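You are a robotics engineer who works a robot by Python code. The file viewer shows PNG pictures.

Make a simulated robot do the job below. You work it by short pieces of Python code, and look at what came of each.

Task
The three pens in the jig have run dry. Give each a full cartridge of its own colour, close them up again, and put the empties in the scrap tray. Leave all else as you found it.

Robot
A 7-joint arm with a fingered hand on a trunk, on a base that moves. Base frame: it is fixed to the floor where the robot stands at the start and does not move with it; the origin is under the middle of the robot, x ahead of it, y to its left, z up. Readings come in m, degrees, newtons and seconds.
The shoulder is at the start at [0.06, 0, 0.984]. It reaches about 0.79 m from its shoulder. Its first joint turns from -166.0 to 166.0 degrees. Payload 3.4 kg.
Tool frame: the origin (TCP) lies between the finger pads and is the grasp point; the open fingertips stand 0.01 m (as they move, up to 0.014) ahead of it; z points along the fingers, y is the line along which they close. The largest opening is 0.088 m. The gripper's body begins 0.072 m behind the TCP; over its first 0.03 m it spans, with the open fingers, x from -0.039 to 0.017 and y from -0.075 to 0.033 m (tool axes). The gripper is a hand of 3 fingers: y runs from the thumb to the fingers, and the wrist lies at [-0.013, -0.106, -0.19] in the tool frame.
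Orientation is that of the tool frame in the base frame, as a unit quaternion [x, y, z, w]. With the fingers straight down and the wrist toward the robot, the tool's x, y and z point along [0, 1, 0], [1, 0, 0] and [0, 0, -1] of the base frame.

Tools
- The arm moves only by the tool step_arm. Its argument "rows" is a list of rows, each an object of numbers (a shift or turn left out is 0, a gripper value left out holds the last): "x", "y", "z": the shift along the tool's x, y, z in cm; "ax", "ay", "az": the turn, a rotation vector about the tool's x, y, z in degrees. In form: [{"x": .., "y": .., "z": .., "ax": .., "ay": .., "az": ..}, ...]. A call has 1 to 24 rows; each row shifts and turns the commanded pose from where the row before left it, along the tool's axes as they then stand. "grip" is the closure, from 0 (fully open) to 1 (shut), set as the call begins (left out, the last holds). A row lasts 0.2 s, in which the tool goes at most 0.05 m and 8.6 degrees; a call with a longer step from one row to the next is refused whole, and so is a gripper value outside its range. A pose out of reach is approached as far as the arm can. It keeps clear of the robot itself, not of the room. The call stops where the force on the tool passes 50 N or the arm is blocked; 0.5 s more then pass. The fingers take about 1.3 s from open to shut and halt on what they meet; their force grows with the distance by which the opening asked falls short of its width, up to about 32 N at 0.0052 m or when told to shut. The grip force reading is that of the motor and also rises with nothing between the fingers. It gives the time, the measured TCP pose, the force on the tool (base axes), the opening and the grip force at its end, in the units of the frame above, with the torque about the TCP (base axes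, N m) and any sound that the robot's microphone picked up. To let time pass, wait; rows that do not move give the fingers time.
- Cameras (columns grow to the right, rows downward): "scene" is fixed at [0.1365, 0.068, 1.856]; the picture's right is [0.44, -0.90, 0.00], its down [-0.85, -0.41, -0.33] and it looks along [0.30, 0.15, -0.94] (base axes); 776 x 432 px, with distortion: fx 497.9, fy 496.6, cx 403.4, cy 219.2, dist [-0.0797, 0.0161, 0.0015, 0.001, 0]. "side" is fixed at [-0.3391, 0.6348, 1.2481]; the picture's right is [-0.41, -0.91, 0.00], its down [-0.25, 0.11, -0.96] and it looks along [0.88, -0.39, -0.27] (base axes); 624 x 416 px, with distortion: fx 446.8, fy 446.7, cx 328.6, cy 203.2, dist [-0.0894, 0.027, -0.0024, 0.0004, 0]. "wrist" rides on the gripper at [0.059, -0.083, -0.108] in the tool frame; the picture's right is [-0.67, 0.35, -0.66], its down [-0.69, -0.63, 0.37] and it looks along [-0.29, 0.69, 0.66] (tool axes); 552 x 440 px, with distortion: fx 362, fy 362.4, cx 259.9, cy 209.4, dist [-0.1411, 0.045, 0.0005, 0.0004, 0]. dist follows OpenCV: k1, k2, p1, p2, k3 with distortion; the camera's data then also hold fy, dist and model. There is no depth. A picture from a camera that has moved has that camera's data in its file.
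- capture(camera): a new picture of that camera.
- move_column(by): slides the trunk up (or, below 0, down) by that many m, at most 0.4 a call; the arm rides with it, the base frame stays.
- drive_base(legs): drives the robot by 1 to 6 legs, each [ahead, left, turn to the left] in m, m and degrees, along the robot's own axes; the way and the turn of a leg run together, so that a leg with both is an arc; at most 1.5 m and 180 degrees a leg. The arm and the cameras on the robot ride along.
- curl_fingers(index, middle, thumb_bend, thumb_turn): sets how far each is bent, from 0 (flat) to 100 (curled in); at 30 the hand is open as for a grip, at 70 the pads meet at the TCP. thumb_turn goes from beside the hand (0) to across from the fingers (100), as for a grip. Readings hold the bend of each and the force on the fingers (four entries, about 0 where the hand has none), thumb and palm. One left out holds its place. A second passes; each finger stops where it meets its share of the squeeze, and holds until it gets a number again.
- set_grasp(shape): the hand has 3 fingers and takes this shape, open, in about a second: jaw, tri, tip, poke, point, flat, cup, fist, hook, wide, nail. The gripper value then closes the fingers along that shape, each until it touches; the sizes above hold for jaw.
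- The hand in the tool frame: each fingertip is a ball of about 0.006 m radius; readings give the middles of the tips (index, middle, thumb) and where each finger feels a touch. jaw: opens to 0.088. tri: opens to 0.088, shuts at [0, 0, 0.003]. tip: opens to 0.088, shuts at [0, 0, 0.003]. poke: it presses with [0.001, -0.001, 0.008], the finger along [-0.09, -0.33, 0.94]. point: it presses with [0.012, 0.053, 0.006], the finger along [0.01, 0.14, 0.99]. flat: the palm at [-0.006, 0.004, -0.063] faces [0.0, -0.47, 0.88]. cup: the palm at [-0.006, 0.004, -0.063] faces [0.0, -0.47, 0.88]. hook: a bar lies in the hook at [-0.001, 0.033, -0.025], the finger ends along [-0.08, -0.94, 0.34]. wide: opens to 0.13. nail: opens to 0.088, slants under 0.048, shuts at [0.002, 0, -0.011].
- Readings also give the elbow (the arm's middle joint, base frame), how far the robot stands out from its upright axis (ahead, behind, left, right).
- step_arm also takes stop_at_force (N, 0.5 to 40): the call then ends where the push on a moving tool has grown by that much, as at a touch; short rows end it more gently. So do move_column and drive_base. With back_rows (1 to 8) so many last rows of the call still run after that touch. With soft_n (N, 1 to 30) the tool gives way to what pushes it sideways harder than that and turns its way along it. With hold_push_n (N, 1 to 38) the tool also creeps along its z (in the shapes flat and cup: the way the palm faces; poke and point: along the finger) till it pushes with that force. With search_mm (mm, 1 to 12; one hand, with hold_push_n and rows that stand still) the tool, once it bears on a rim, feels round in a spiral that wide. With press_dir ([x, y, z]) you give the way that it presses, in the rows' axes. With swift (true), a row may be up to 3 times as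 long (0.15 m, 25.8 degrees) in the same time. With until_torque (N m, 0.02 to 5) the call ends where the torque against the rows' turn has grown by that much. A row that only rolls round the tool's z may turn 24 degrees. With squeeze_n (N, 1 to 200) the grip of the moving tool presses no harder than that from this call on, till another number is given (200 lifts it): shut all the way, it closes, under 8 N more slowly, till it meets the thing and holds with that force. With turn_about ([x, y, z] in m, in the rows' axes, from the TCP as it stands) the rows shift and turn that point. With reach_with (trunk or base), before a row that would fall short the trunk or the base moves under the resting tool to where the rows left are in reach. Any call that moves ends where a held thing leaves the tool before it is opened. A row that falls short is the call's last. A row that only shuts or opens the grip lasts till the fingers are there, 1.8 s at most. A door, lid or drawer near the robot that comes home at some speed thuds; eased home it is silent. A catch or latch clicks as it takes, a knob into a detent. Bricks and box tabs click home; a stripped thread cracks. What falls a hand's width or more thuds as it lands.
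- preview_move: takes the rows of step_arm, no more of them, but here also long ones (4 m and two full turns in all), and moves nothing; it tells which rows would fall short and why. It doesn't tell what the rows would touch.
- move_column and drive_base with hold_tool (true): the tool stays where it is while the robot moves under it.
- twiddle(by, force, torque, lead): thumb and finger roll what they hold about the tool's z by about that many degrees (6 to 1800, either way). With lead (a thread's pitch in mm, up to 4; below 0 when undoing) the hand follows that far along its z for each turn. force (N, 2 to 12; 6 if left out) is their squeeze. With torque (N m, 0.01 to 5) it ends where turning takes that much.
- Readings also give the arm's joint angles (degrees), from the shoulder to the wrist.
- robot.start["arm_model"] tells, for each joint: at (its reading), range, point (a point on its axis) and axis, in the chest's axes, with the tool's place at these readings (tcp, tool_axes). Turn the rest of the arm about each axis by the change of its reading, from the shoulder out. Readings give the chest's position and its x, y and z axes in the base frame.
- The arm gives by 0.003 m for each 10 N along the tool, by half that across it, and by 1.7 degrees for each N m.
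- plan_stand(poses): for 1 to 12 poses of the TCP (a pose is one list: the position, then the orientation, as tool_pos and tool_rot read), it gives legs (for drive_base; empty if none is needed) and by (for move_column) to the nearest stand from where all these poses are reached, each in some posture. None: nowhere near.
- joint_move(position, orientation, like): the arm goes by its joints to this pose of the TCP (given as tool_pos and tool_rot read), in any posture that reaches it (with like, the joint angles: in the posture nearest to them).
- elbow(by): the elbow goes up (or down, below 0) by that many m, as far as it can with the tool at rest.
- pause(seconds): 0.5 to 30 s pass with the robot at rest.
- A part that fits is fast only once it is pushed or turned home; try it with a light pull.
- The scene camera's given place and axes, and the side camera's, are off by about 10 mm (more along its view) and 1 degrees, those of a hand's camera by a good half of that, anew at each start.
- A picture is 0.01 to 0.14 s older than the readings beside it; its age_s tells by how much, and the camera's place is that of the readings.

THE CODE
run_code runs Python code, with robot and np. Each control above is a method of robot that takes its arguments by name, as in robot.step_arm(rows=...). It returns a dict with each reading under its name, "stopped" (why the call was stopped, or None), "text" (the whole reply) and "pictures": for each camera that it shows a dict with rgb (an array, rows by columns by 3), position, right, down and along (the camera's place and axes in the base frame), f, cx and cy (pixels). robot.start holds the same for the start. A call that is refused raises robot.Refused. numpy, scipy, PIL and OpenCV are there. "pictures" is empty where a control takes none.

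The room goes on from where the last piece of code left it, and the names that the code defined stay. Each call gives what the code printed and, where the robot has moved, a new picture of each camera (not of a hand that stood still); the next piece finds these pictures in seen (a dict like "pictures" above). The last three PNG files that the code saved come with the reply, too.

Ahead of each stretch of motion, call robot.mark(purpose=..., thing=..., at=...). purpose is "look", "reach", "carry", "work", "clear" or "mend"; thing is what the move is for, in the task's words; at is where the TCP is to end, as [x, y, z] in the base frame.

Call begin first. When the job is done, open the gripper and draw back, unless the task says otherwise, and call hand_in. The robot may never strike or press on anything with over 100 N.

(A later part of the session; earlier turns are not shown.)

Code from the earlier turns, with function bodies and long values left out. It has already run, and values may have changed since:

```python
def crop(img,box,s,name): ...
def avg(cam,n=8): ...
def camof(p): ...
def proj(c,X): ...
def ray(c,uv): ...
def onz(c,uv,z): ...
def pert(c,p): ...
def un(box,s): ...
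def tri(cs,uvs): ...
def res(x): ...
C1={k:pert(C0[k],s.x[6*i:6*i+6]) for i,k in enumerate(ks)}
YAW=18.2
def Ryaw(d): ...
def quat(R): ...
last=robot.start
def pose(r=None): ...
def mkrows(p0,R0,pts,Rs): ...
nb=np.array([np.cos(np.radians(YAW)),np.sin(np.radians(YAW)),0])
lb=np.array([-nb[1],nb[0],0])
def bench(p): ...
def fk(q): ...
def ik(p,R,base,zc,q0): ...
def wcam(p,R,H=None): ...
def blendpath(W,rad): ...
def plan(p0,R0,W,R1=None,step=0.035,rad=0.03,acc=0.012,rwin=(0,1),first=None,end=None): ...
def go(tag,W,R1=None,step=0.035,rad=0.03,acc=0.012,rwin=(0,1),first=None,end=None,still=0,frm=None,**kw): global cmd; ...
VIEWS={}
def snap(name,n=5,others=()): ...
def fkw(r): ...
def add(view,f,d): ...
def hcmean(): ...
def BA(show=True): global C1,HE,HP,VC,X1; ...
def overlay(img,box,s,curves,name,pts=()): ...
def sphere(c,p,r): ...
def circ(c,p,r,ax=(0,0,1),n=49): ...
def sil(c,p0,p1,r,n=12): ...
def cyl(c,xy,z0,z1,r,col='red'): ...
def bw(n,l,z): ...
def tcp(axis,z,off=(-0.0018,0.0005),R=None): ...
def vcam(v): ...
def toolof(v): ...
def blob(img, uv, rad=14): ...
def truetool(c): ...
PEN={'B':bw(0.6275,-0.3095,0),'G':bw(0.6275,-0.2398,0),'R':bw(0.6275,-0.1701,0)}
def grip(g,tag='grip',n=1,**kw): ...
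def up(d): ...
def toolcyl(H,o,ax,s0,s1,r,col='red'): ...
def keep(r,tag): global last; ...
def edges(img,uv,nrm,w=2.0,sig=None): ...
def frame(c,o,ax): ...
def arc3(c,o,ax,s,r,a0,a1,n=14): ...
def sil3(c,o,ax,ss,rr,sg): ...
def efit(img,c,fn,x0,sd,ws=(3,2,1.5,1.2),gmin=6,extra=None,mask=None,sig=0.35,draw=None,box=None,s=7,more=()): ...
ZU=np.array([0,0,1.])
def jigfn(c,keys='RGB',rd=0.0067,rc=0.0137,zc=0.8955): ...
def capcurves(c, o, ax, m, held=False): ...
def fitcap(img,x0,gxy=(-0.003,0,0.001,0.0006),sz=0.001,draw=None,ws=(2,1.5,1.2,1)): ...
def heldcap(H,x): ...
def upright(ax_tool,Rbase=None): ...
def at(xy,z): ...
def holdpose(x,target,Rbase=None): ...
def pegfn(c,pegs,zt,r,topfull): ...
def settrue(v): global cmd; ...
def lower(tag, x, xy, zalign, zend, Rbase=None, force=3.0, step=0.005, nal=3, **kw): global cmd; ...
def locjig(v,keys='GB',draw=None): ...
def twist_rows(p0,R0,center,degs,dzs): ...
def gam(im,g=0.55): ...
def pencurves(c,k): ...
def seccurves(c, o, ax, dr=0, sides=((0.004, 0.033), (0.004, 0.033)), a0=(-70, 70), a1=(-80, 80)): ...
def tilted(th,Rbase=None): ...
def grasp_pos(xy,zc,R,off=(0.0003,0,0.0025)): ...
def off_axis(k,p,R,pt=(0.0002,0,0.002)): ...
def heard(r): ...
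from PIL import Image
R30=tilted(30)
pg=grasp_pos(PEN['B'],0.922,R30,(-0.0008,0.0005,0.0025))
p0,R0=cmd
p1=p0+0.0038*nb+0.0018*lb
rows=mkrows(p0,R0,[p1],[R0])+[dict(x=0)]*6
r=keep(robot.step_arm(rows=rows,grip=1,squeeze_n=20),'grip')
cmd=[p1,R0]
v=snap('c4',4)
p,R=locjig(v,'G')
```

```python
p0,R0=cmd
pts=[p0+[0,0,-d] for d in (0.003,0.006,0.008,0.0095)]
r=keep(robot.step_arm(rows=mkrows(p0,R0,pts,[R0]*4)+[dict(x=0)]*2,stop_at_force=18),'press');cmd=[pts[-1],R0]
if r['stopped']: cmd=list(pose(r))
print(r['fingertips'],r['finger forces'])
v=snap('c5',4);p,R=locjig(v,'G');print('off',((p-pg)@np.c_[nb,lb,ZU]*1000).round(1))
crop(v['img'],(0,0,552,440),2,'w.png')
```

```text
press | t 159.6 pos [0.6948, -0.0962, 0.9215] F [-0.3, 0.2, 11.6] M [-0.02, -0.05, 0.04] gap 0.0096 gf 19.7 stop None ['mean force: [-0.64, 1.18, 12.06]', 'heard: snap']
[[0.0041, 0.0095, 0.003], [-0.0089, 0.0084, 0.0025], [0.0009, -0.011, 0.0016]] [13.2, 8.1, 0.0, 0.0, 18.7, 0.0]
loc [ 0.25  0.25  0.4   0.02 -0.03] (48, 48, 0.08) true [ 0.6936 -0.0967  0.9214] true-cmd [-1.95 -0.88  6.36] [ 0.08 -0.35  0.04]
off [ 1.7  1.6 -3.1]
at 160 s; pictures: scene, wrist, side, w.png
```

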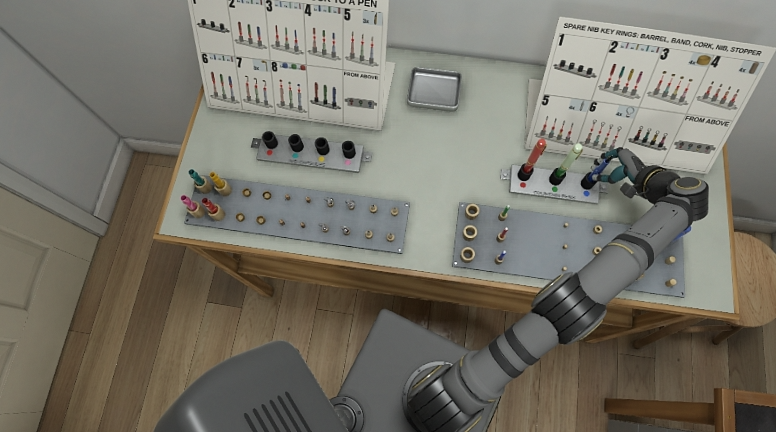

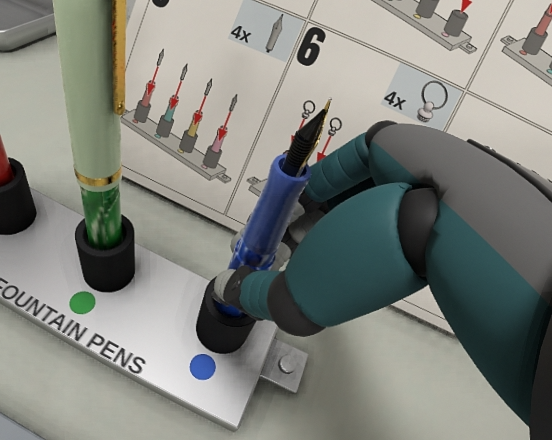

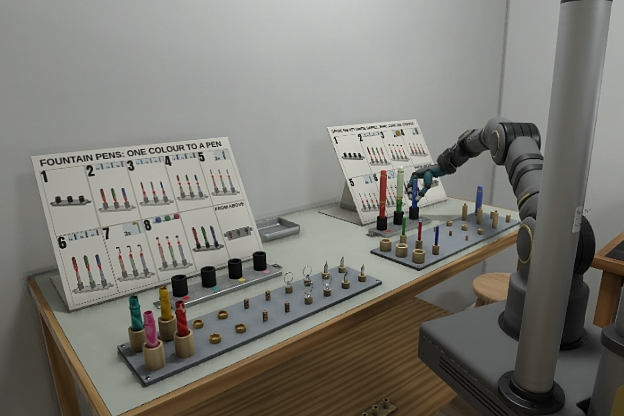

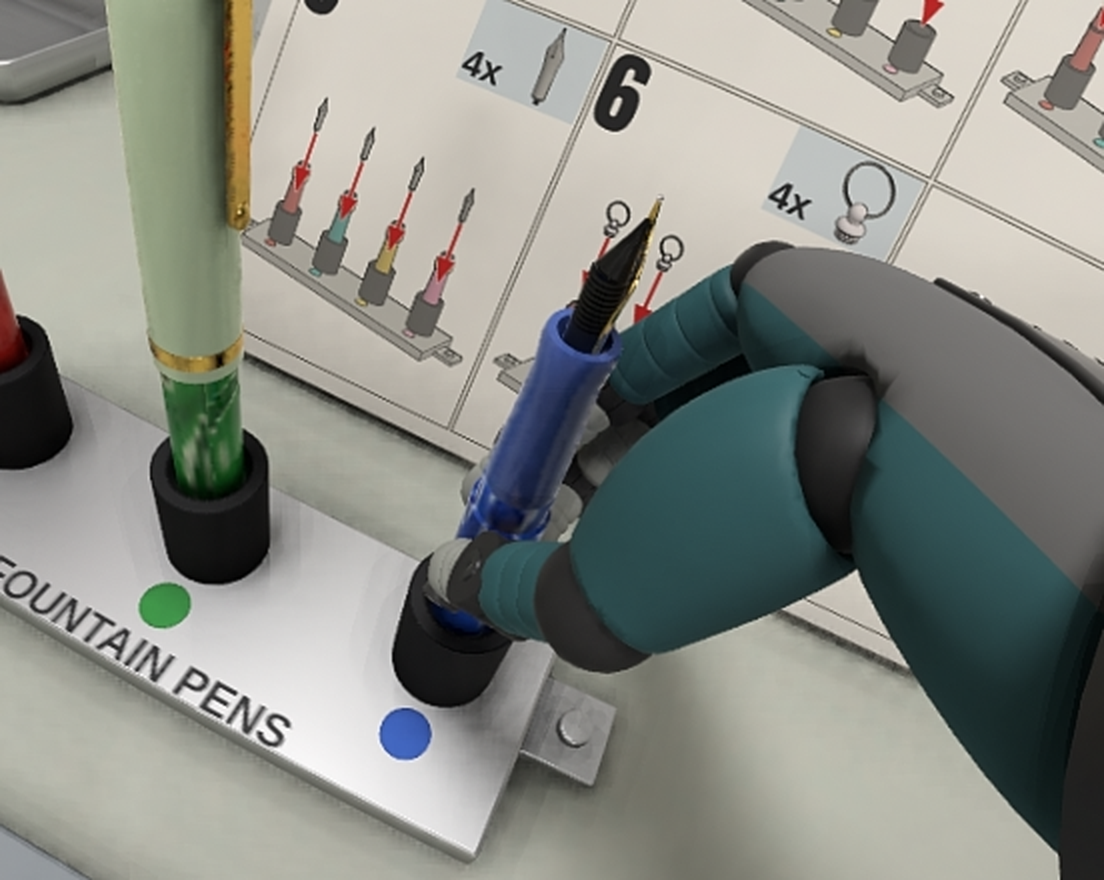

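```python
BASE=(0.0845,0.0,0.1)
def Rty(th,psi): return tilted(th,Ryaw(YAW+psi))
q0=np.array(last['joint angles'],float)
for k in 'BGR':
  for th in (70,80,89):
    q=q0.copy();out=[]
    for psi in (10,0,-10,-20,-30,-40,-50,-60,-70,-80,-90,-100,-110):
        R=Rty(th,psi);p=at(PEN[k],0.96)
        q,e=ik(p,R,BASE,0.982,q)
        out.append(f"{psi}:{e:.0f}")
        if k=='B' and th==80: print(psi,q.round(0),round(e,1),(fk(q)[2][3]+[BASE[0],0,0.982]).round(3),(fk(q)[2][5]+[BASE[0],0,0.982]).round(3))
    print(k,th,' '.join(out))
```

```text
B 70 10:40 0:12 -10:15 -20:44 -30:74 -40:104 -50:132 -60:160 -70:185 -80:205 -90:211 -100:199 -110:177
10 [ 35.  84.  33.  14.  47. 102. -14.] 44.4 [ 0.371 -0.135  0.982] [ 0.639 -0.296  0.981]
0 [ 37.  84.  41.  14.  40.  96. -12.] 15.3 [ 0.368 -0.139  0.982] [ 0.634 -0.304  0.981]
-10 [33. 89. 40.  2. 42. 94. -7.] 12.1 [ 0.375 -0.125  0.959] [ 0.627 -0.308  0.98 ]
-20 [34. 89. 36.  2. 46. 88. -6.] 42.4 [ 0.373 -0.128  0.958] [ 0.625 -0.312  0.98 ]
-30 [34. 89. 30.  2. 52. 82. -5.] 73.0 [ 0.372 -0.131  0.956] [ 0.624 -0.313  0.98 ]
-40 [33. 89. 21.  2. 61. 75. -4.] 103.5 [ 0.37  -0.134  0.954] [ 0.625 -0.312  0.981]
-50 [33. 89. 11.  2. 70. 68. -2.] 133.8 [ 0.368 -0.136  0.954] [ 0.628 -0.307  0.983]
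-60 [31. 88.  2.  2. 78. 60.  1.] 163.3 [ 0.369 -0.135  0.955] [ 0.634 -0.298  0.986]
-70 [29. 88. -8.  2. 84. 50.  5.] 191.4 [ 0.371 -0.132  0.958] [ 0.644 -0.28   0.993]
-80 [ 25.  86. -21.   2.  85.  37.  18.] 216.4 [ 0.378 -0.121  0.968] [ 0.663 -0.243  1.011]
-90 [  6.  82. -65.   2.  37.  33. 111.] 229.6 [ 0.4   -0.06   1.006] [ 0.708 -0.072  1.06 ]
-100 [ -7.  87. -79.   2.   5.  54. 159.] 212.3 [ 0.408 -0.003  0.987] [0.714 0.056 1.006]
-110 [-10.  89. -79.   2.   0.  67. 166.] 186.5 [0.408 0.013 0.981] [0.71  0.092 0.991]
B 80 10:44 0:15 -10:12 -20:42 -30:73 -40:104 -50:134 -60:163 -70:191 -80:216 -90:230 -100:212 -110:186
B 89 10:46 0:17 -10:11 -20:41 -30:72 -40:102 -50:133 -60:162 -70:190 -80:215 -90:227 -100:211 -110:186
G 70 10:0 0:0 -10:0 -20:0 -30:0 -40:0 -50:0 -60:0 -70:0 -80:0 -90:0 -100:0 -110:0
G 80 10:2 0:24 -10:54 -20:85 -30:115 -40:146 -50:176 -60:205 -70:233 -80:255 -90:245 -100:219 -110:190
G 89 10:4 0:23 -10:53 -20:84 -30:114 -40:145 -50:175 -60:204 -70:231 -80:251 -90:243 -100:218 -110:190
R 70 10:0 0:0 -10:0 -20:0 -30:0 -40:0 -50:0 -60:0 -70:0 -80:0 -90:0 -100:0 -110:0
R 80 10:0 0:0 -10:0 -20:0 -30:0 -40:0 -50:0 -60:0 -70:15 -80:0 -90:0 -100:0 -110:0
R 89 10:0 0:0 -10:0 -20:0 -30:0 -40:0 -50:0 -60:0 -70:21 -80:27 -90:34 -100:42 -110:48
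at 160 s; pictures: none, as the robot has not moved
```

```python
for k in 'BGR':
  for th in (70,80,89):
    q=q0.copy();out=[]
    for psi in (-20,-30,-40,-50,-60,-70,-80,-90,-100,-110):
        R=Rty(th,psi);p=at(PEN[k],0.96)
        q,e=ik(p,R,BASE,0.982,q if q[3]>30 else q0)
        out.append(f"{psi}:{e:.0f}")
        if k=='B' and th==80: print(psi,q.round(0),round(e,1),(fk(q)[2][3]+[BASE[0],0,0.982]).round(3),(fk(q)[2][5]+[BASE[0],0,0.982]).round(3))
    print(k,th,' '.join(out))
def preview(pts,Rs,frm=None):
    p0,R0=frm or cmd
    r=robot.preview_move(rows=mkrows(p0,R0,pts,Rs));print(r['text'])
pts=[at(PEN['B'],0.96)]*9;Rs=[Rty(50,-20),Rty(70,-50),Rty(80,-70),Rty(80,-90),Rty(80,-70),Rty(80,-50),Rty(80,-30),Rty(80,-20),Rty(80,-10)]
preview(pts,Rs)
```

```text
B 70 -20:0 -30:0 -40:0 -50:0 -60:0 -70:0 -80:0 -90:0 -100:0 -110:0
-20 [ 41.  56.  13.  65.  76.  75. -34.] 0.0 [ 0.327 -0.147  1.102] [ 0.58  -0.285  0.98 ]
-30 [ 43.  47.  14.  80.  85.  66. -42.] 0.0 [ 0.308 -0.139  1.135] [ 0.55  -0.262  0.98 ]
-40 [ 44.  40.  16.  93.  96.  58. -50.] 0.0 [ 0.291 -0.128  1.16 ] [ 0.524 -0.235  0.981]
-50 [ 44.  34.  17. 103. 111.  51. -60.] 0.0 [ 0.278 -0.113  1.178] [ 0.503 -0.204  0.981]
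-60 [ 41.  29.  17. 111. 129.  47. -71.] 0.0 [ 0.27  -0.095  1.193] [ 0.487 -0.169  0.981]
-70 [ 36.  26.  15. 117. 150.  45. -84.] 0.0 [ 0.266 -0.076  1.203] [ 0.478 -0.132  0.981]
-80 [-41.  44. -66. 121. 164.  52. -47.] 7.4 [0.311 0.101 1.16 ] [ 0.476 -0.1    0.987]
-90 [ -56.  118. -102.  122.  164.   50.   35.] 2.0 [0.304 0.174 0.866] [ 0.48  -0.056  0.982]
-100 [-62. 112. -99. 120. 150.  36.  42.] 0.0 [0.288 0.199 0.889] [ 0.49  -0.021  0.98 ]
-110 [-67.  96. -93. 116. 131.  16.  46.] 0.0 [0.278 0.225 0.957] [0.507 0.013 0.98 ]
B 80 -20:0 -30:0 -40:0 -50:0 -60:0 -70:0 -80:7 -90:2 -100:0 -110:0
B 89 -20:0 -30:0 -40:0 -50:0 -60:0 -70:0 -80:12 -90:27 -100:34 -110:41
G 70 -20:0 -30:0 -40:0 -50:0 -60:0 -70:0 -80:0 -90:0 -100:0 -110:0
G 80 -20:0 -30:0 -40:0 -50:0 -60:0 -70:0 -80:12 -90:0 -100:0 -110:0
G 89 -20:0 -30:0 -40:0 -50:0 -60:0 -70:0 -80:24 -90:30 -100:38 -110:45
R 70 -20:0 -30:0 -40:0 -50:0 -60:0 -70:0 -80:0 -90:0 -100:0 -110:0
R 80 -20:0 -30:0 -40:0 -50:0 -60:0 -70:15 -80:0 -90:0 -100:0 -110:0
R 89 -20:0 -30:0 -40:0 -50:0 -60:0 -70:21 -80:27 -90:34 -100:42 -110:48
every row is in reach
fingertips at the last pose, as now bent (base frame): [[0.7, -0.094, 0.964], [0.7, -0.097, 0.951], [0.679, -0.098, 0.961]]
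at 160 s; pictures: scene, wrist, side
```

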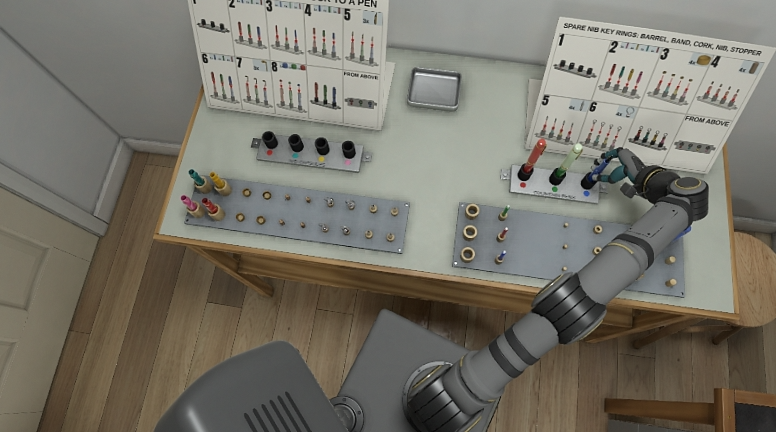

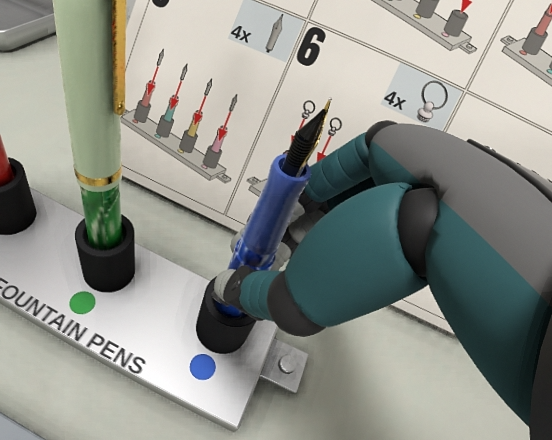

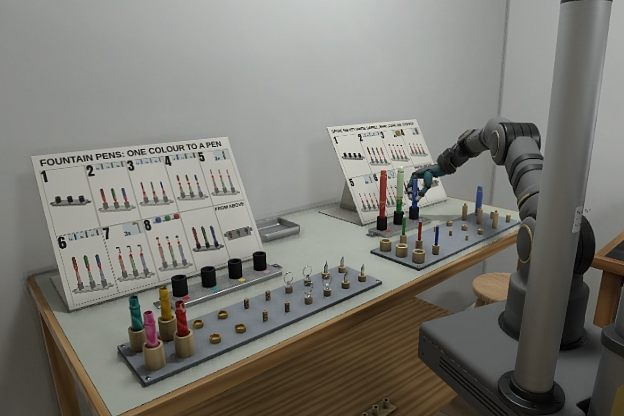

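```python
Ra=Rty(75,-72)
ps=grasp_pos(PEN['B'],0.960,Ra,(0,0,-0.004))
robot.mark(purpose='reach',thing='blue pen section',at=ps.round(4).tolist())
p0,R0=cmd
pu=p0+[0,0,0.0065]-0.001*nb
r=keep(robot.step_arm(rows=mkrows(p0,R0,[p0+[0,0,0.004],pu],[R0,R0])+[dict(x=0)]*2,grip=0.52),'unload');cmd=[pu,R0]
r=go('toSec',[ps+np.array([0.001,0.001,0])],Ra,step=0.006,acc=0.004)
v=snap('c6',4,others=('side',))
try:
    p,R=locjig(v,'GR');print('off tool',(R.T@(at(PEN['B'],0.960)-p)*1000).round(1))
except Exception as e: print(e)
crop(v['img'],(0,0,552,440),2,'w.png');crop(v['side'],(350,120,530,270),6,'s.png')
```

```text
unload | t 160.9 pos [0.6937, -0.0968, 0.9224] F [0.0, 0.0, -0.5] M [0.01, -0.02, -0.01] gap 0.0388 gf 0.0 stop None ['mean force: [-0.19, 0.4, 0.35]']
toSec | t 163.7 pos [0.6967, -0.0958, 0.9598] F [0.0, -0.1, -0.2] M [0.01, -0.01, -0.02] gap 0.0413 gf 0.1 stop None []
   rows 12 err mm [-0.2 -1.1  0.8] rot err [-0.33  0.11  0.15] q [33.5, 23.1, 15.2, 117.1, 153.7, 38.1, -88.1]
numpy/_core/fromnumeric.py:3860: RuntimeWarning: Mean of empty slice.
  return _methods._mean(a, axis=axis, dtype=dtype,
numpy/_core/_methods.py:144: RuntimeWarning: invalid value encountered in scalar divide
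  ret = ret.dtype.type(ret / rcount)
loc [0. 0. 0. 0. 0.] (0, 96, nan) true [ 0.696  -0.0947  0.9599] true-cmd [-0.9   0.06  0.9 ] [-0.36  0.18  0.04]
off tool [-1.1  0.8 -4.4]
at 164 s; pictures: scene, wrist, side, w.png, s.png
```

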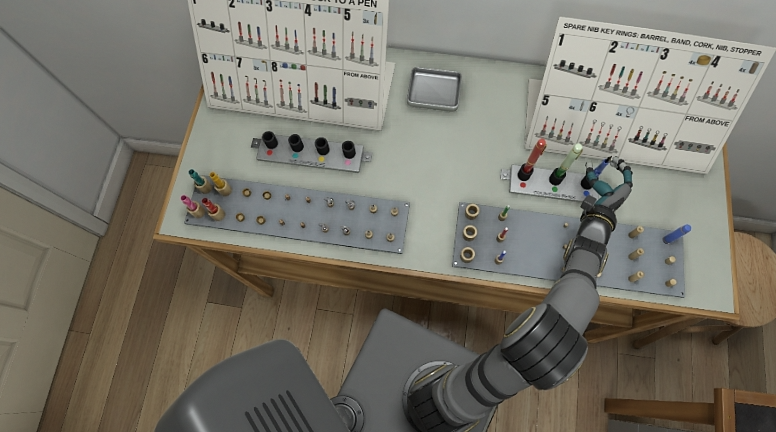

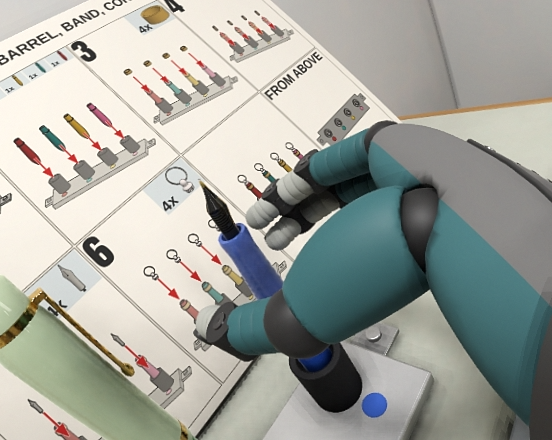

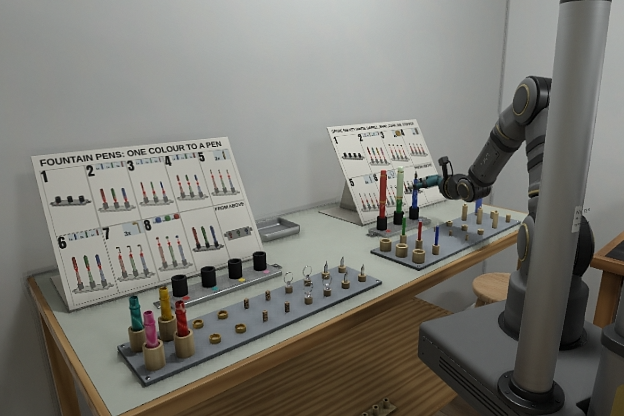

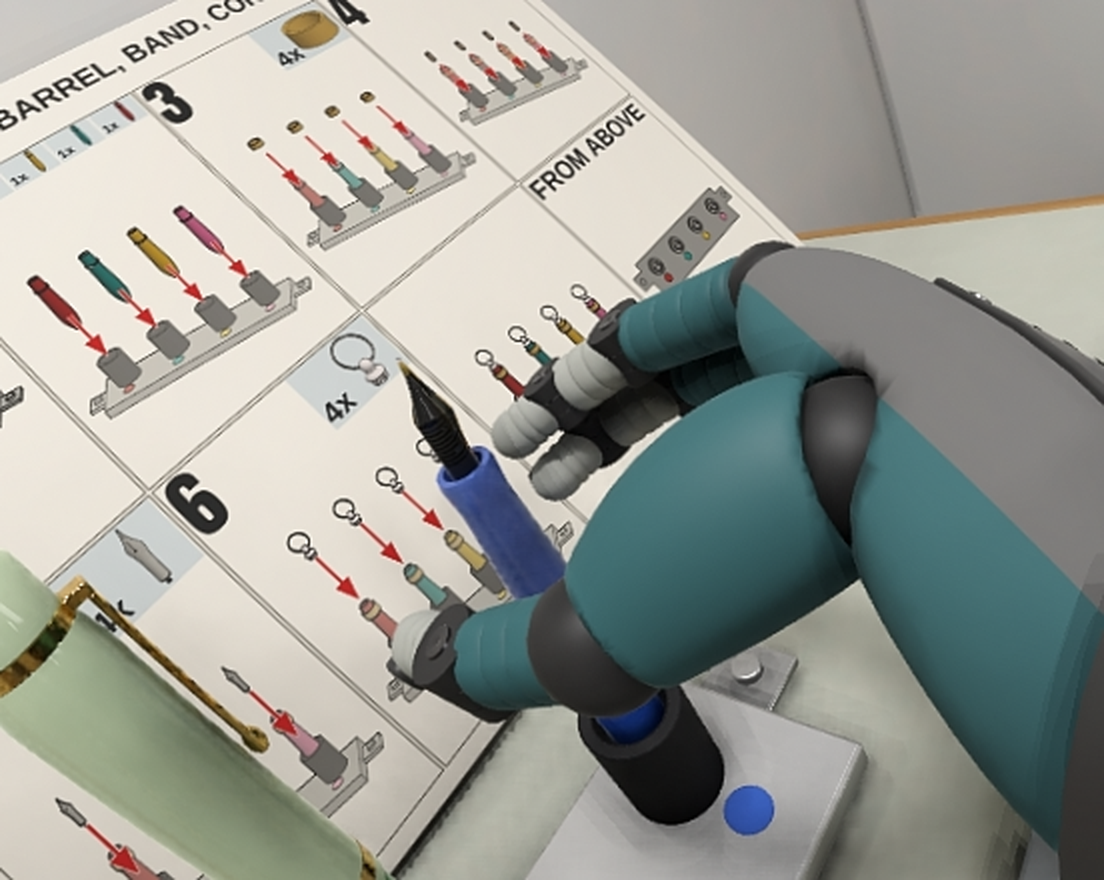

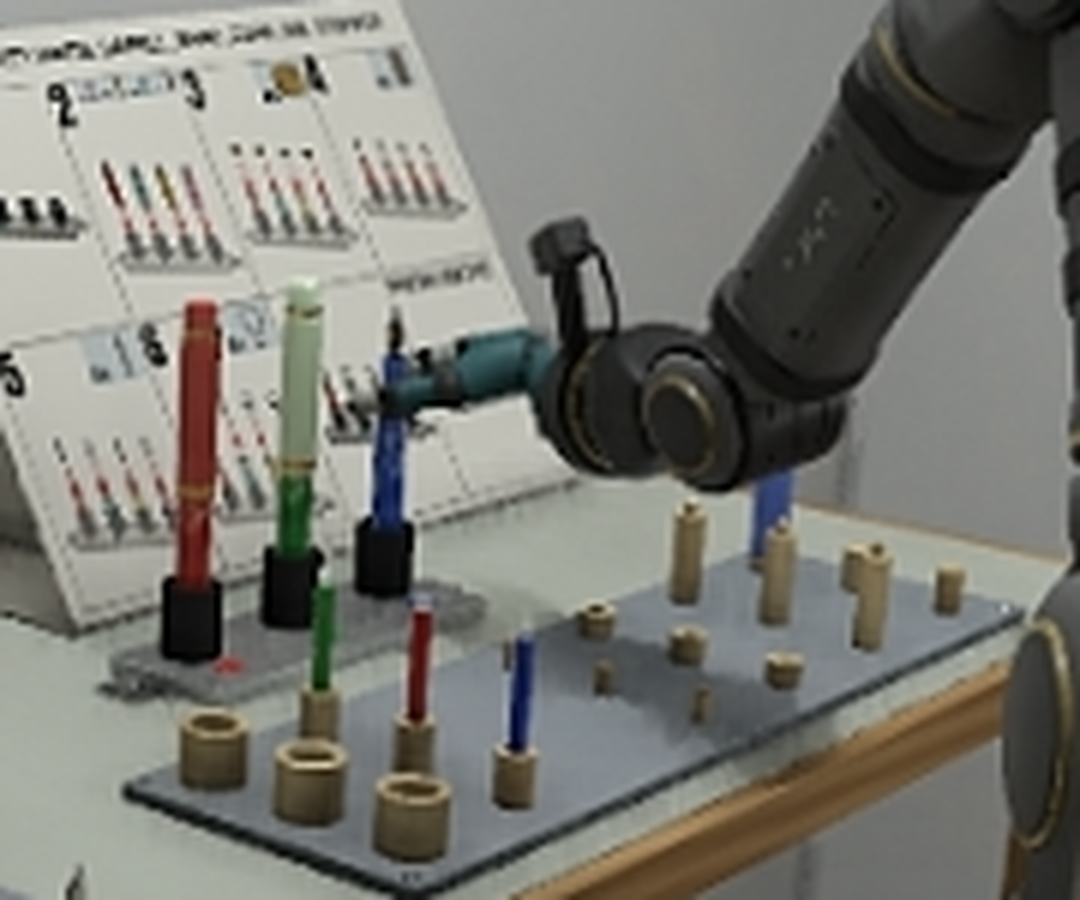

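```python
p,R=locjig(v,'B');print('off tool',(R.T@(at(PEN['B'],0.960)-p)*1000).round(1))
sc,_=avg('scene',16)
Image.fromarray(sc).crop((565,140,655,225)).resize((90*11,85*11),Image.BICUBIC).save('a.png')
print(last['fingertips'],last['bend'])
```

```text
loc [ 1.13  1.72  0.14  0.06 -0.  ] (48, 48, 0.05) true [ 0.6949 -0.0964  0.9597] true-cmd [-2.02 -1.66  0.75] [-0.36  0.18  0.04]
off tool [-0.4  0.1 -2.6]
[[0.0052, 0.0271, 0.0031], [-0.0091, 0.0269, 0.0026], [0.0001, -0.0283, 0.002]] [51.0, 51.0, 52.0, 100.0]
at 164 s; pictures: a.png
```

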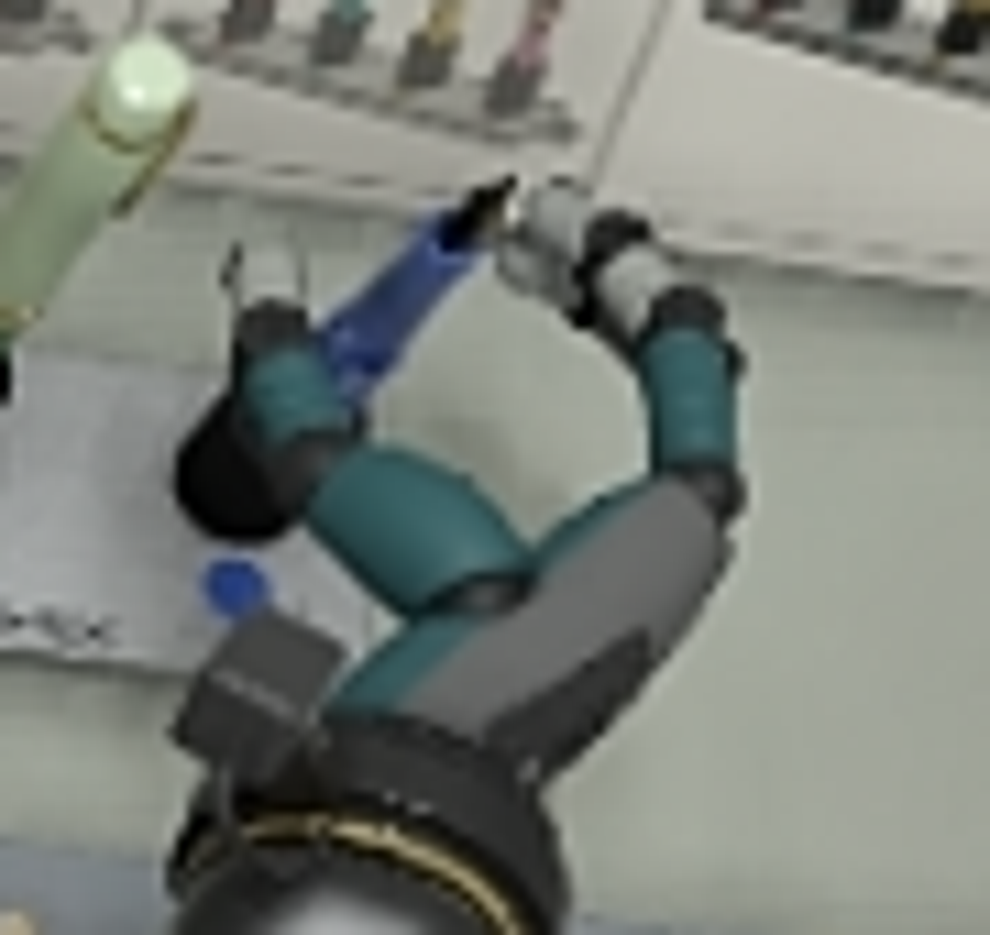

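```python
W=Image.new('RGB',(1200,600))
W.paste(Image.fromarray(VIEWS['c5']['img']).crop((400,75,450,125)).resize((600,600),Image.BICUBIC),(0,0))
W.paste(Image.fromarray(VIEWS['c6']['img']).crop((155,155,205,205)).resize((600,600),Image.BICUBIC),(600,0))
W.save('a.png')
cs=C1['scene']
def onplane(c,uv,p,R,x):
    d=ray(c,uv); d=np.ravel(d)[-3:] if not isinstance(d,tuple) else np.ravel(d[1])
    o=c['t'];s=(x-(o-p)@R[:,0])/(d@R[:,0]);return R.T@(o+s*d-p)
for nm,(u,w),x in [('tip',(545,205),.005),('DIP',(615,245),.006),('PIP',(685,320),.007),('MCP',(708,490),.009),('ttip',(272,275),0),('tIP',(272,340),0),('tMCP',(315,460),0),('tCMC',(480,585),0)]:
    uv=np.array([565+u/11-.5,140+w/11-.5]);print(nm,(onplane(cs,uv,p,R,x)*1000).round(1))
```

```text
tip [ 5.  25.9  4.8]
DIP [ 6.  34.  -7.5]
PIP [  7.   38.6 -27.3]
MCP [  9.   25.4 -65.8]
ttip [  0.  -26.6   2.5]
tIP [ -0.  -32.2 -12.1]
tMCP [  0.  -34.9 -39.8]
tCMC [ -0.  -16.9 -71.8]
at 164 s; pictures: a.png
```

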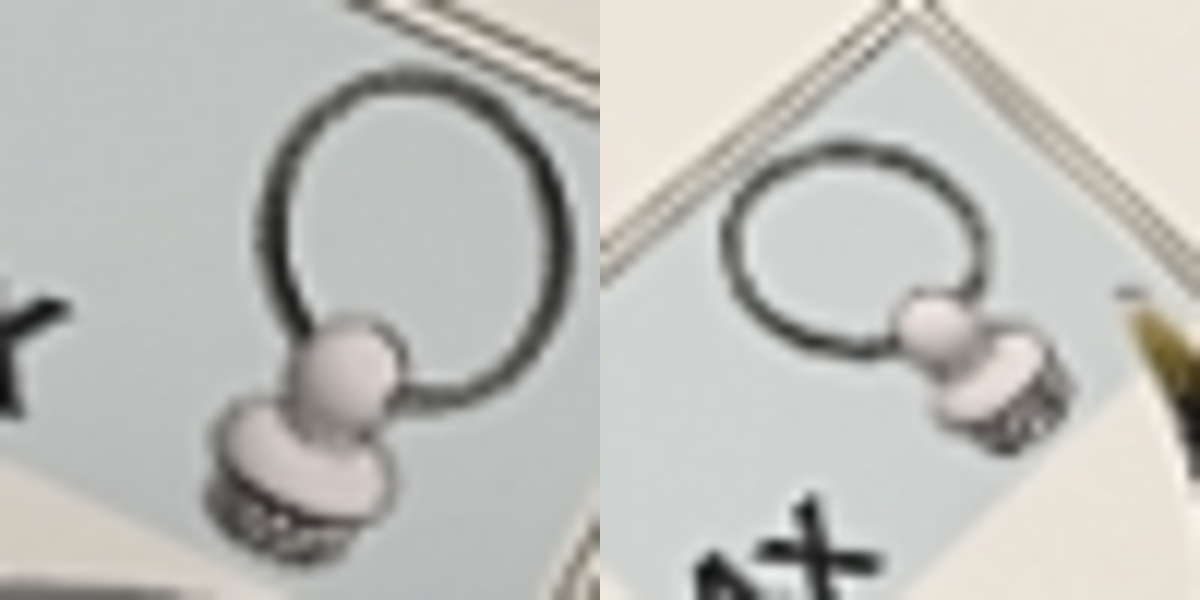

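```python
p0,R0=cmd
p1=p0-0.0052*R0[:,2]+0.0006*R0[:,1]*0-np.array([0,0,0.0012])
robot.mark(purpose='reach',thing='blue pen section',at=p1.round(4).tolist())
r=keep(robot.step_arm(rows=mkrows(p0,R0,[p1],[R0])+[dict(x=0)]*6,grip=1,squeeze_n=16),'grip');cmd=[p1,R0]
print(r['fingertips'],r['finger forces'])
v=snap('c7',4)
p,R=locjig(v,'B');print('off tool',(R.T@(at(PEN['B'],p[2])-p)*1000).round(1))
def torque(n=3,k='B',pt=None):
    # torque about the pen's axis, mean of the readings that come with fresh pictures
    Ms=[];Fs=[]
    for i in range(n):
        r=robot.capture(camera='wrist');Ms.append(r['moment']);Fs.append(r['wrist_force'])
    M=np.mean(Ms,0);F=np.mean(Fs,0);p=np.array(r['tool_pos']) if pt is None else pt
    Mc=M+np.cross(p-at(PEN[k],p[2]),F);print('F',F.round(2),'M',M.round(3),'sd',np.std(Ms,0).round(3),'about axis',Mc.round(3),'t',r['clock']);return F,Mc
try: torque(12,pt=p)
except Exception as e: print('ERR',e)
crop(v['img'],(0,0,552,440),2,'w.png')
```

```text
grip | t 165.6 pos [0.6928, -0.0967, 0.9582] F [2.2, -0.7, -0.9] M [0.01, -0.03, -0.06] gap 0.0092 gf 15.8 stop None ['mean force: [0.58, -0.4, 0.04]']
[[0.005, 0.0083, 0.0028], [-0.0094, 0.0099, 0.0027], [0.0007, -0.0104, 0.002]] [7.5, 5.0, 0.0, 0.1, 10.5, 0.1]
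loc [ 1.01  1.91 -0.18  0.07 -0.01] (48, 48, 0.07) true [ 0.6924 -0.0987  0.9591] true-cmd [-0.47 -0.99 -0.03] [-0.42  0.07  0.14]
off tool [ 0.2 -0.3  0.7]
ERR 'moment'
at 166 s; pictures: scene, wrist, side, w.png
```

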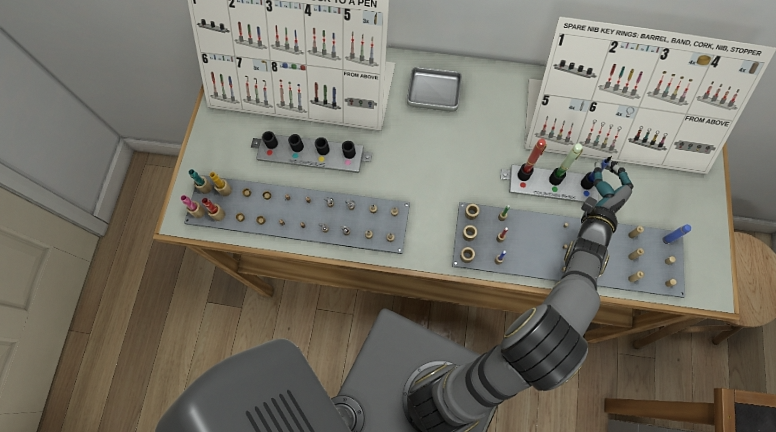

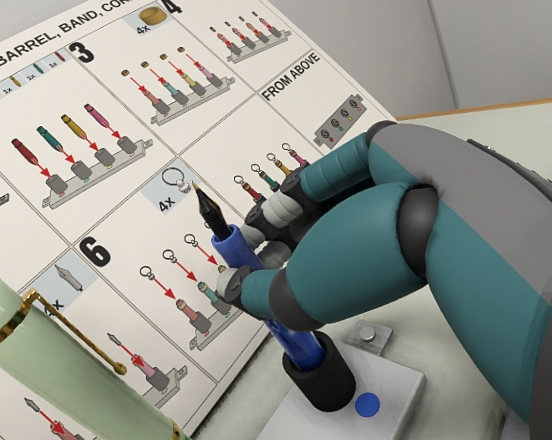

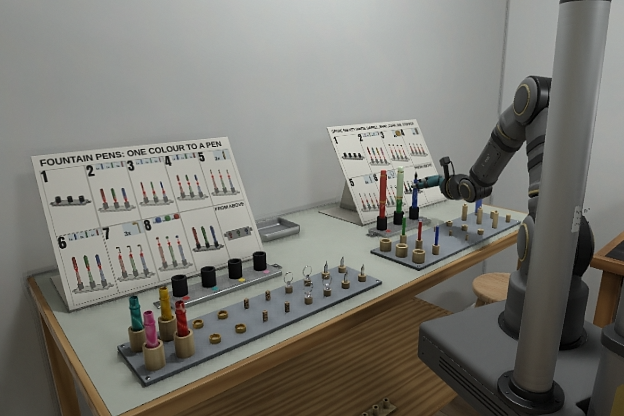

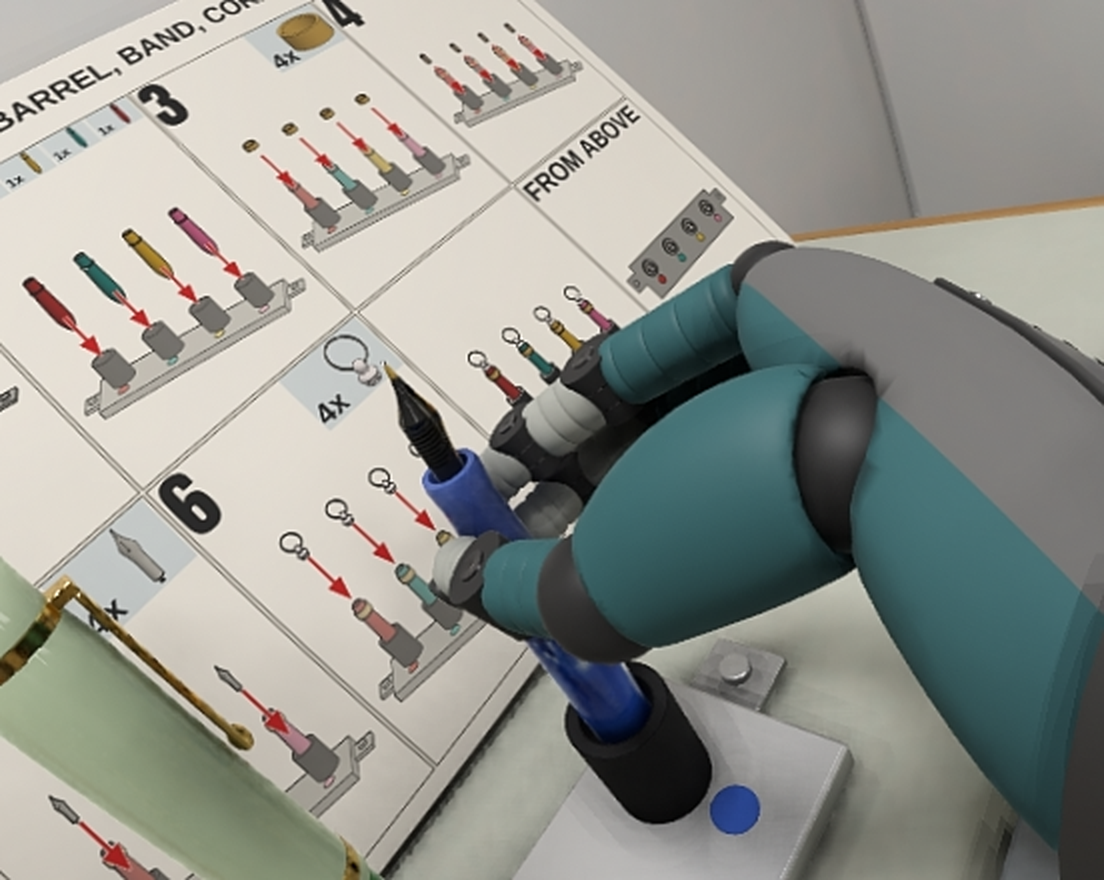

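```python
def torque(n=3,k='B',pt=None):
    Ms=[last['moment']];Fs=[last['wrist_force']]
    for i in range(n):
        r=robot.pause(seconds=0.5);Ms.append(r['moment']);Fs.append(r['wrist_force'])
    M=np.mean(Ms,0);F=np.mean(Fs,0);p=np.array(r['tool_pos']) if pt is None else pt
    Mc=M+np.cross(p-at(PEN[k],p[2]),F);print('F',F.round(2),'M',M.round(3),'sd',np.std(Ms,0).round(3),'about axis',Mc.round(3),'t',r['clock'],r['fingertips'],r['finger forces']);return F,Mc
def turn(tag,deg,dz=0,n=None,center=None,**kw):
    global cmd
    p0,R0=cmd;n=n or int(np.ceil(abs(deg)/5));u=np.linspace(0,1,n+1)[1:]
    pts,Rs=twist_rows(p0,R0,center,deg*u,dz*u)
    r=keep(robot.step_arm(rows=mkrows(p0,R0,pts,Rs),**kw),tag);cmd=[pts[-1],Rs[-1]]
    if r['stopped']: cmd=list(pose(r))
    print('   tips',r['fingertips'],'ff',r['finger forces']);return r
cen=cmd[0]+0.001*cmd[1][:,2]
robot.mark(purpose='work',thing='blue pen section',at=cmd[0].round(4).tolist())
r=turn('twist',28,center=cen,squeeze_n=20)
v=snap('c8',4)
p,R=locjig(v,'B');print('off tool',(R.T@(at(PEN['B'],p[2])-p)*1000).round(1))
torque(2,pt=p)
crop(v['img'],(0,0,552,440),2,'w.png')
```

```text
twist | t 167.3 pos [0.6946, -0.0968, 0.9585] F [6.0, 1.3, 0.3] M [-0.08, -0.03, -0.07] gap 0.0068 gf 19.8 stop None []
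   tips [[0.0035, 0.0068, 0.0031], [-0.0093, 0.0093, 0.0028], [0.0007, -0.0104, 0.002]] ff [11.9, 8.0, 0.0, 0.0, 16.9, 0.0]
loc [ 0.02  0.47 -0.06  0.05  0.  ] (48, 48, 0.08) true [ 0.6933 -0.0987  0.9597] true-cmd [ 0.07 -0.69  0.6 ] [-0.23 -0.29 -0.4 ]
off tool [ 0.1 -0.7  0.4]
F [5.73 1.13 0.43] M [-0.067 -0.02  -0.08 ] sd [0.009 0.008 0.014] about axis [-0.067 -0.02  -0.076] t 168.3 [[0.0035, 0.0068, 0.0031], [-0.0093, 0.0093, 0.0028], [0.0007, -0.0104, 0.002]] [12.2, 8.5, 0.0, 0.0, 17.9, 0.0]
at 168 s; pictures: scene, wrist, side, w.png
```

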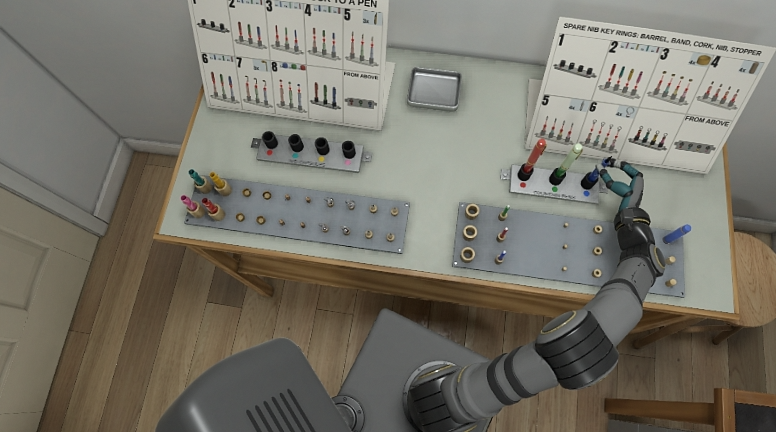

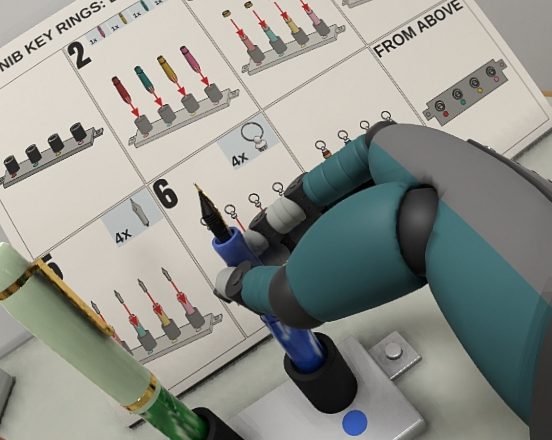

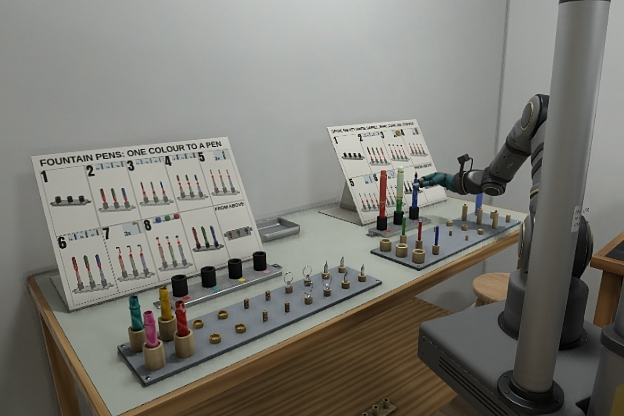

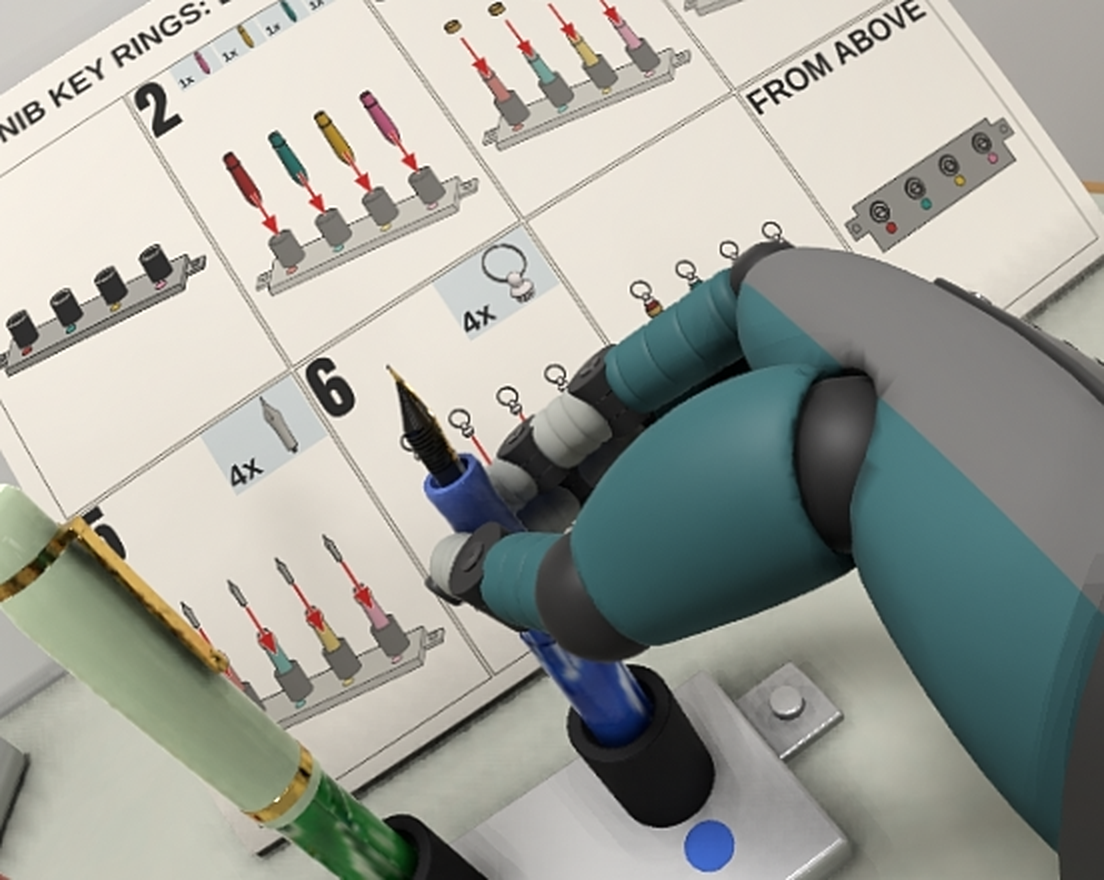

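```python
r=turn('twist',24,center=cen-0.0008*cmd[1][:,2],squeeze_n=24)
v=snap('c9',4,others=('side',))
p,R=locjig(v,'B');print('off tool',(R.T@(at(PEN['B'],p[2])-p)*1000).round(1))
torque(2,pt=p)
W=Image.new('RGB',(1440,900))
for i,k in enumerate(['c7','c8','c9']):
    W.paste(Image.fromarray(VIEWS[k]['img']).crop((185,170,265,320)).resize((480,900),Image.BICUBIC),(480*i,0))
W.save('a.png')
crop(v['side'],(380,130,540,260),6,'s.png')
```

```text
twist | t 169.7 pos [0.6937, -0.0974, 0.9607] F [4.6, 3.0, 1.3] M [-0.04, -0.05, -0.03] gap 0.0046 gf 24.0 stop None []
   tips [[0.0052, 0.0078, 0.003], [-0.011, 0.0097, 0.0043], [0.0003, -0.0087, 0.0018]] ff [14.2, 10.5, 0.0, 0.0, 20.5, 0.1]
loc [0.44 0.4  0.09 0.05 0.  ] (42, 48, 0.06) true [ 0.6925 -0.099   0.9606] true-cmd [-0.81 -0.99  1.47] [-0.32 -0.2  -0.24]
off tool [0.3 0.3 1. ]
F [4.17 2.43 1.43] M [-0.04 -0.02 -0.03] sd [0.008 0.022 0.016] about axis [-0.041 -0.02  -0.027] t 170.7 [[0.0052, 0.0078, 0.003], [-0.0082, 0.0099, 0.0038], [0.0003, -0.0087, 0.0018]] [14.2, 10.3, 0.1, 0.0, 20.8, 0.1]
at 171 s; pictures: scene, wrist, side, a.png, s.png
```

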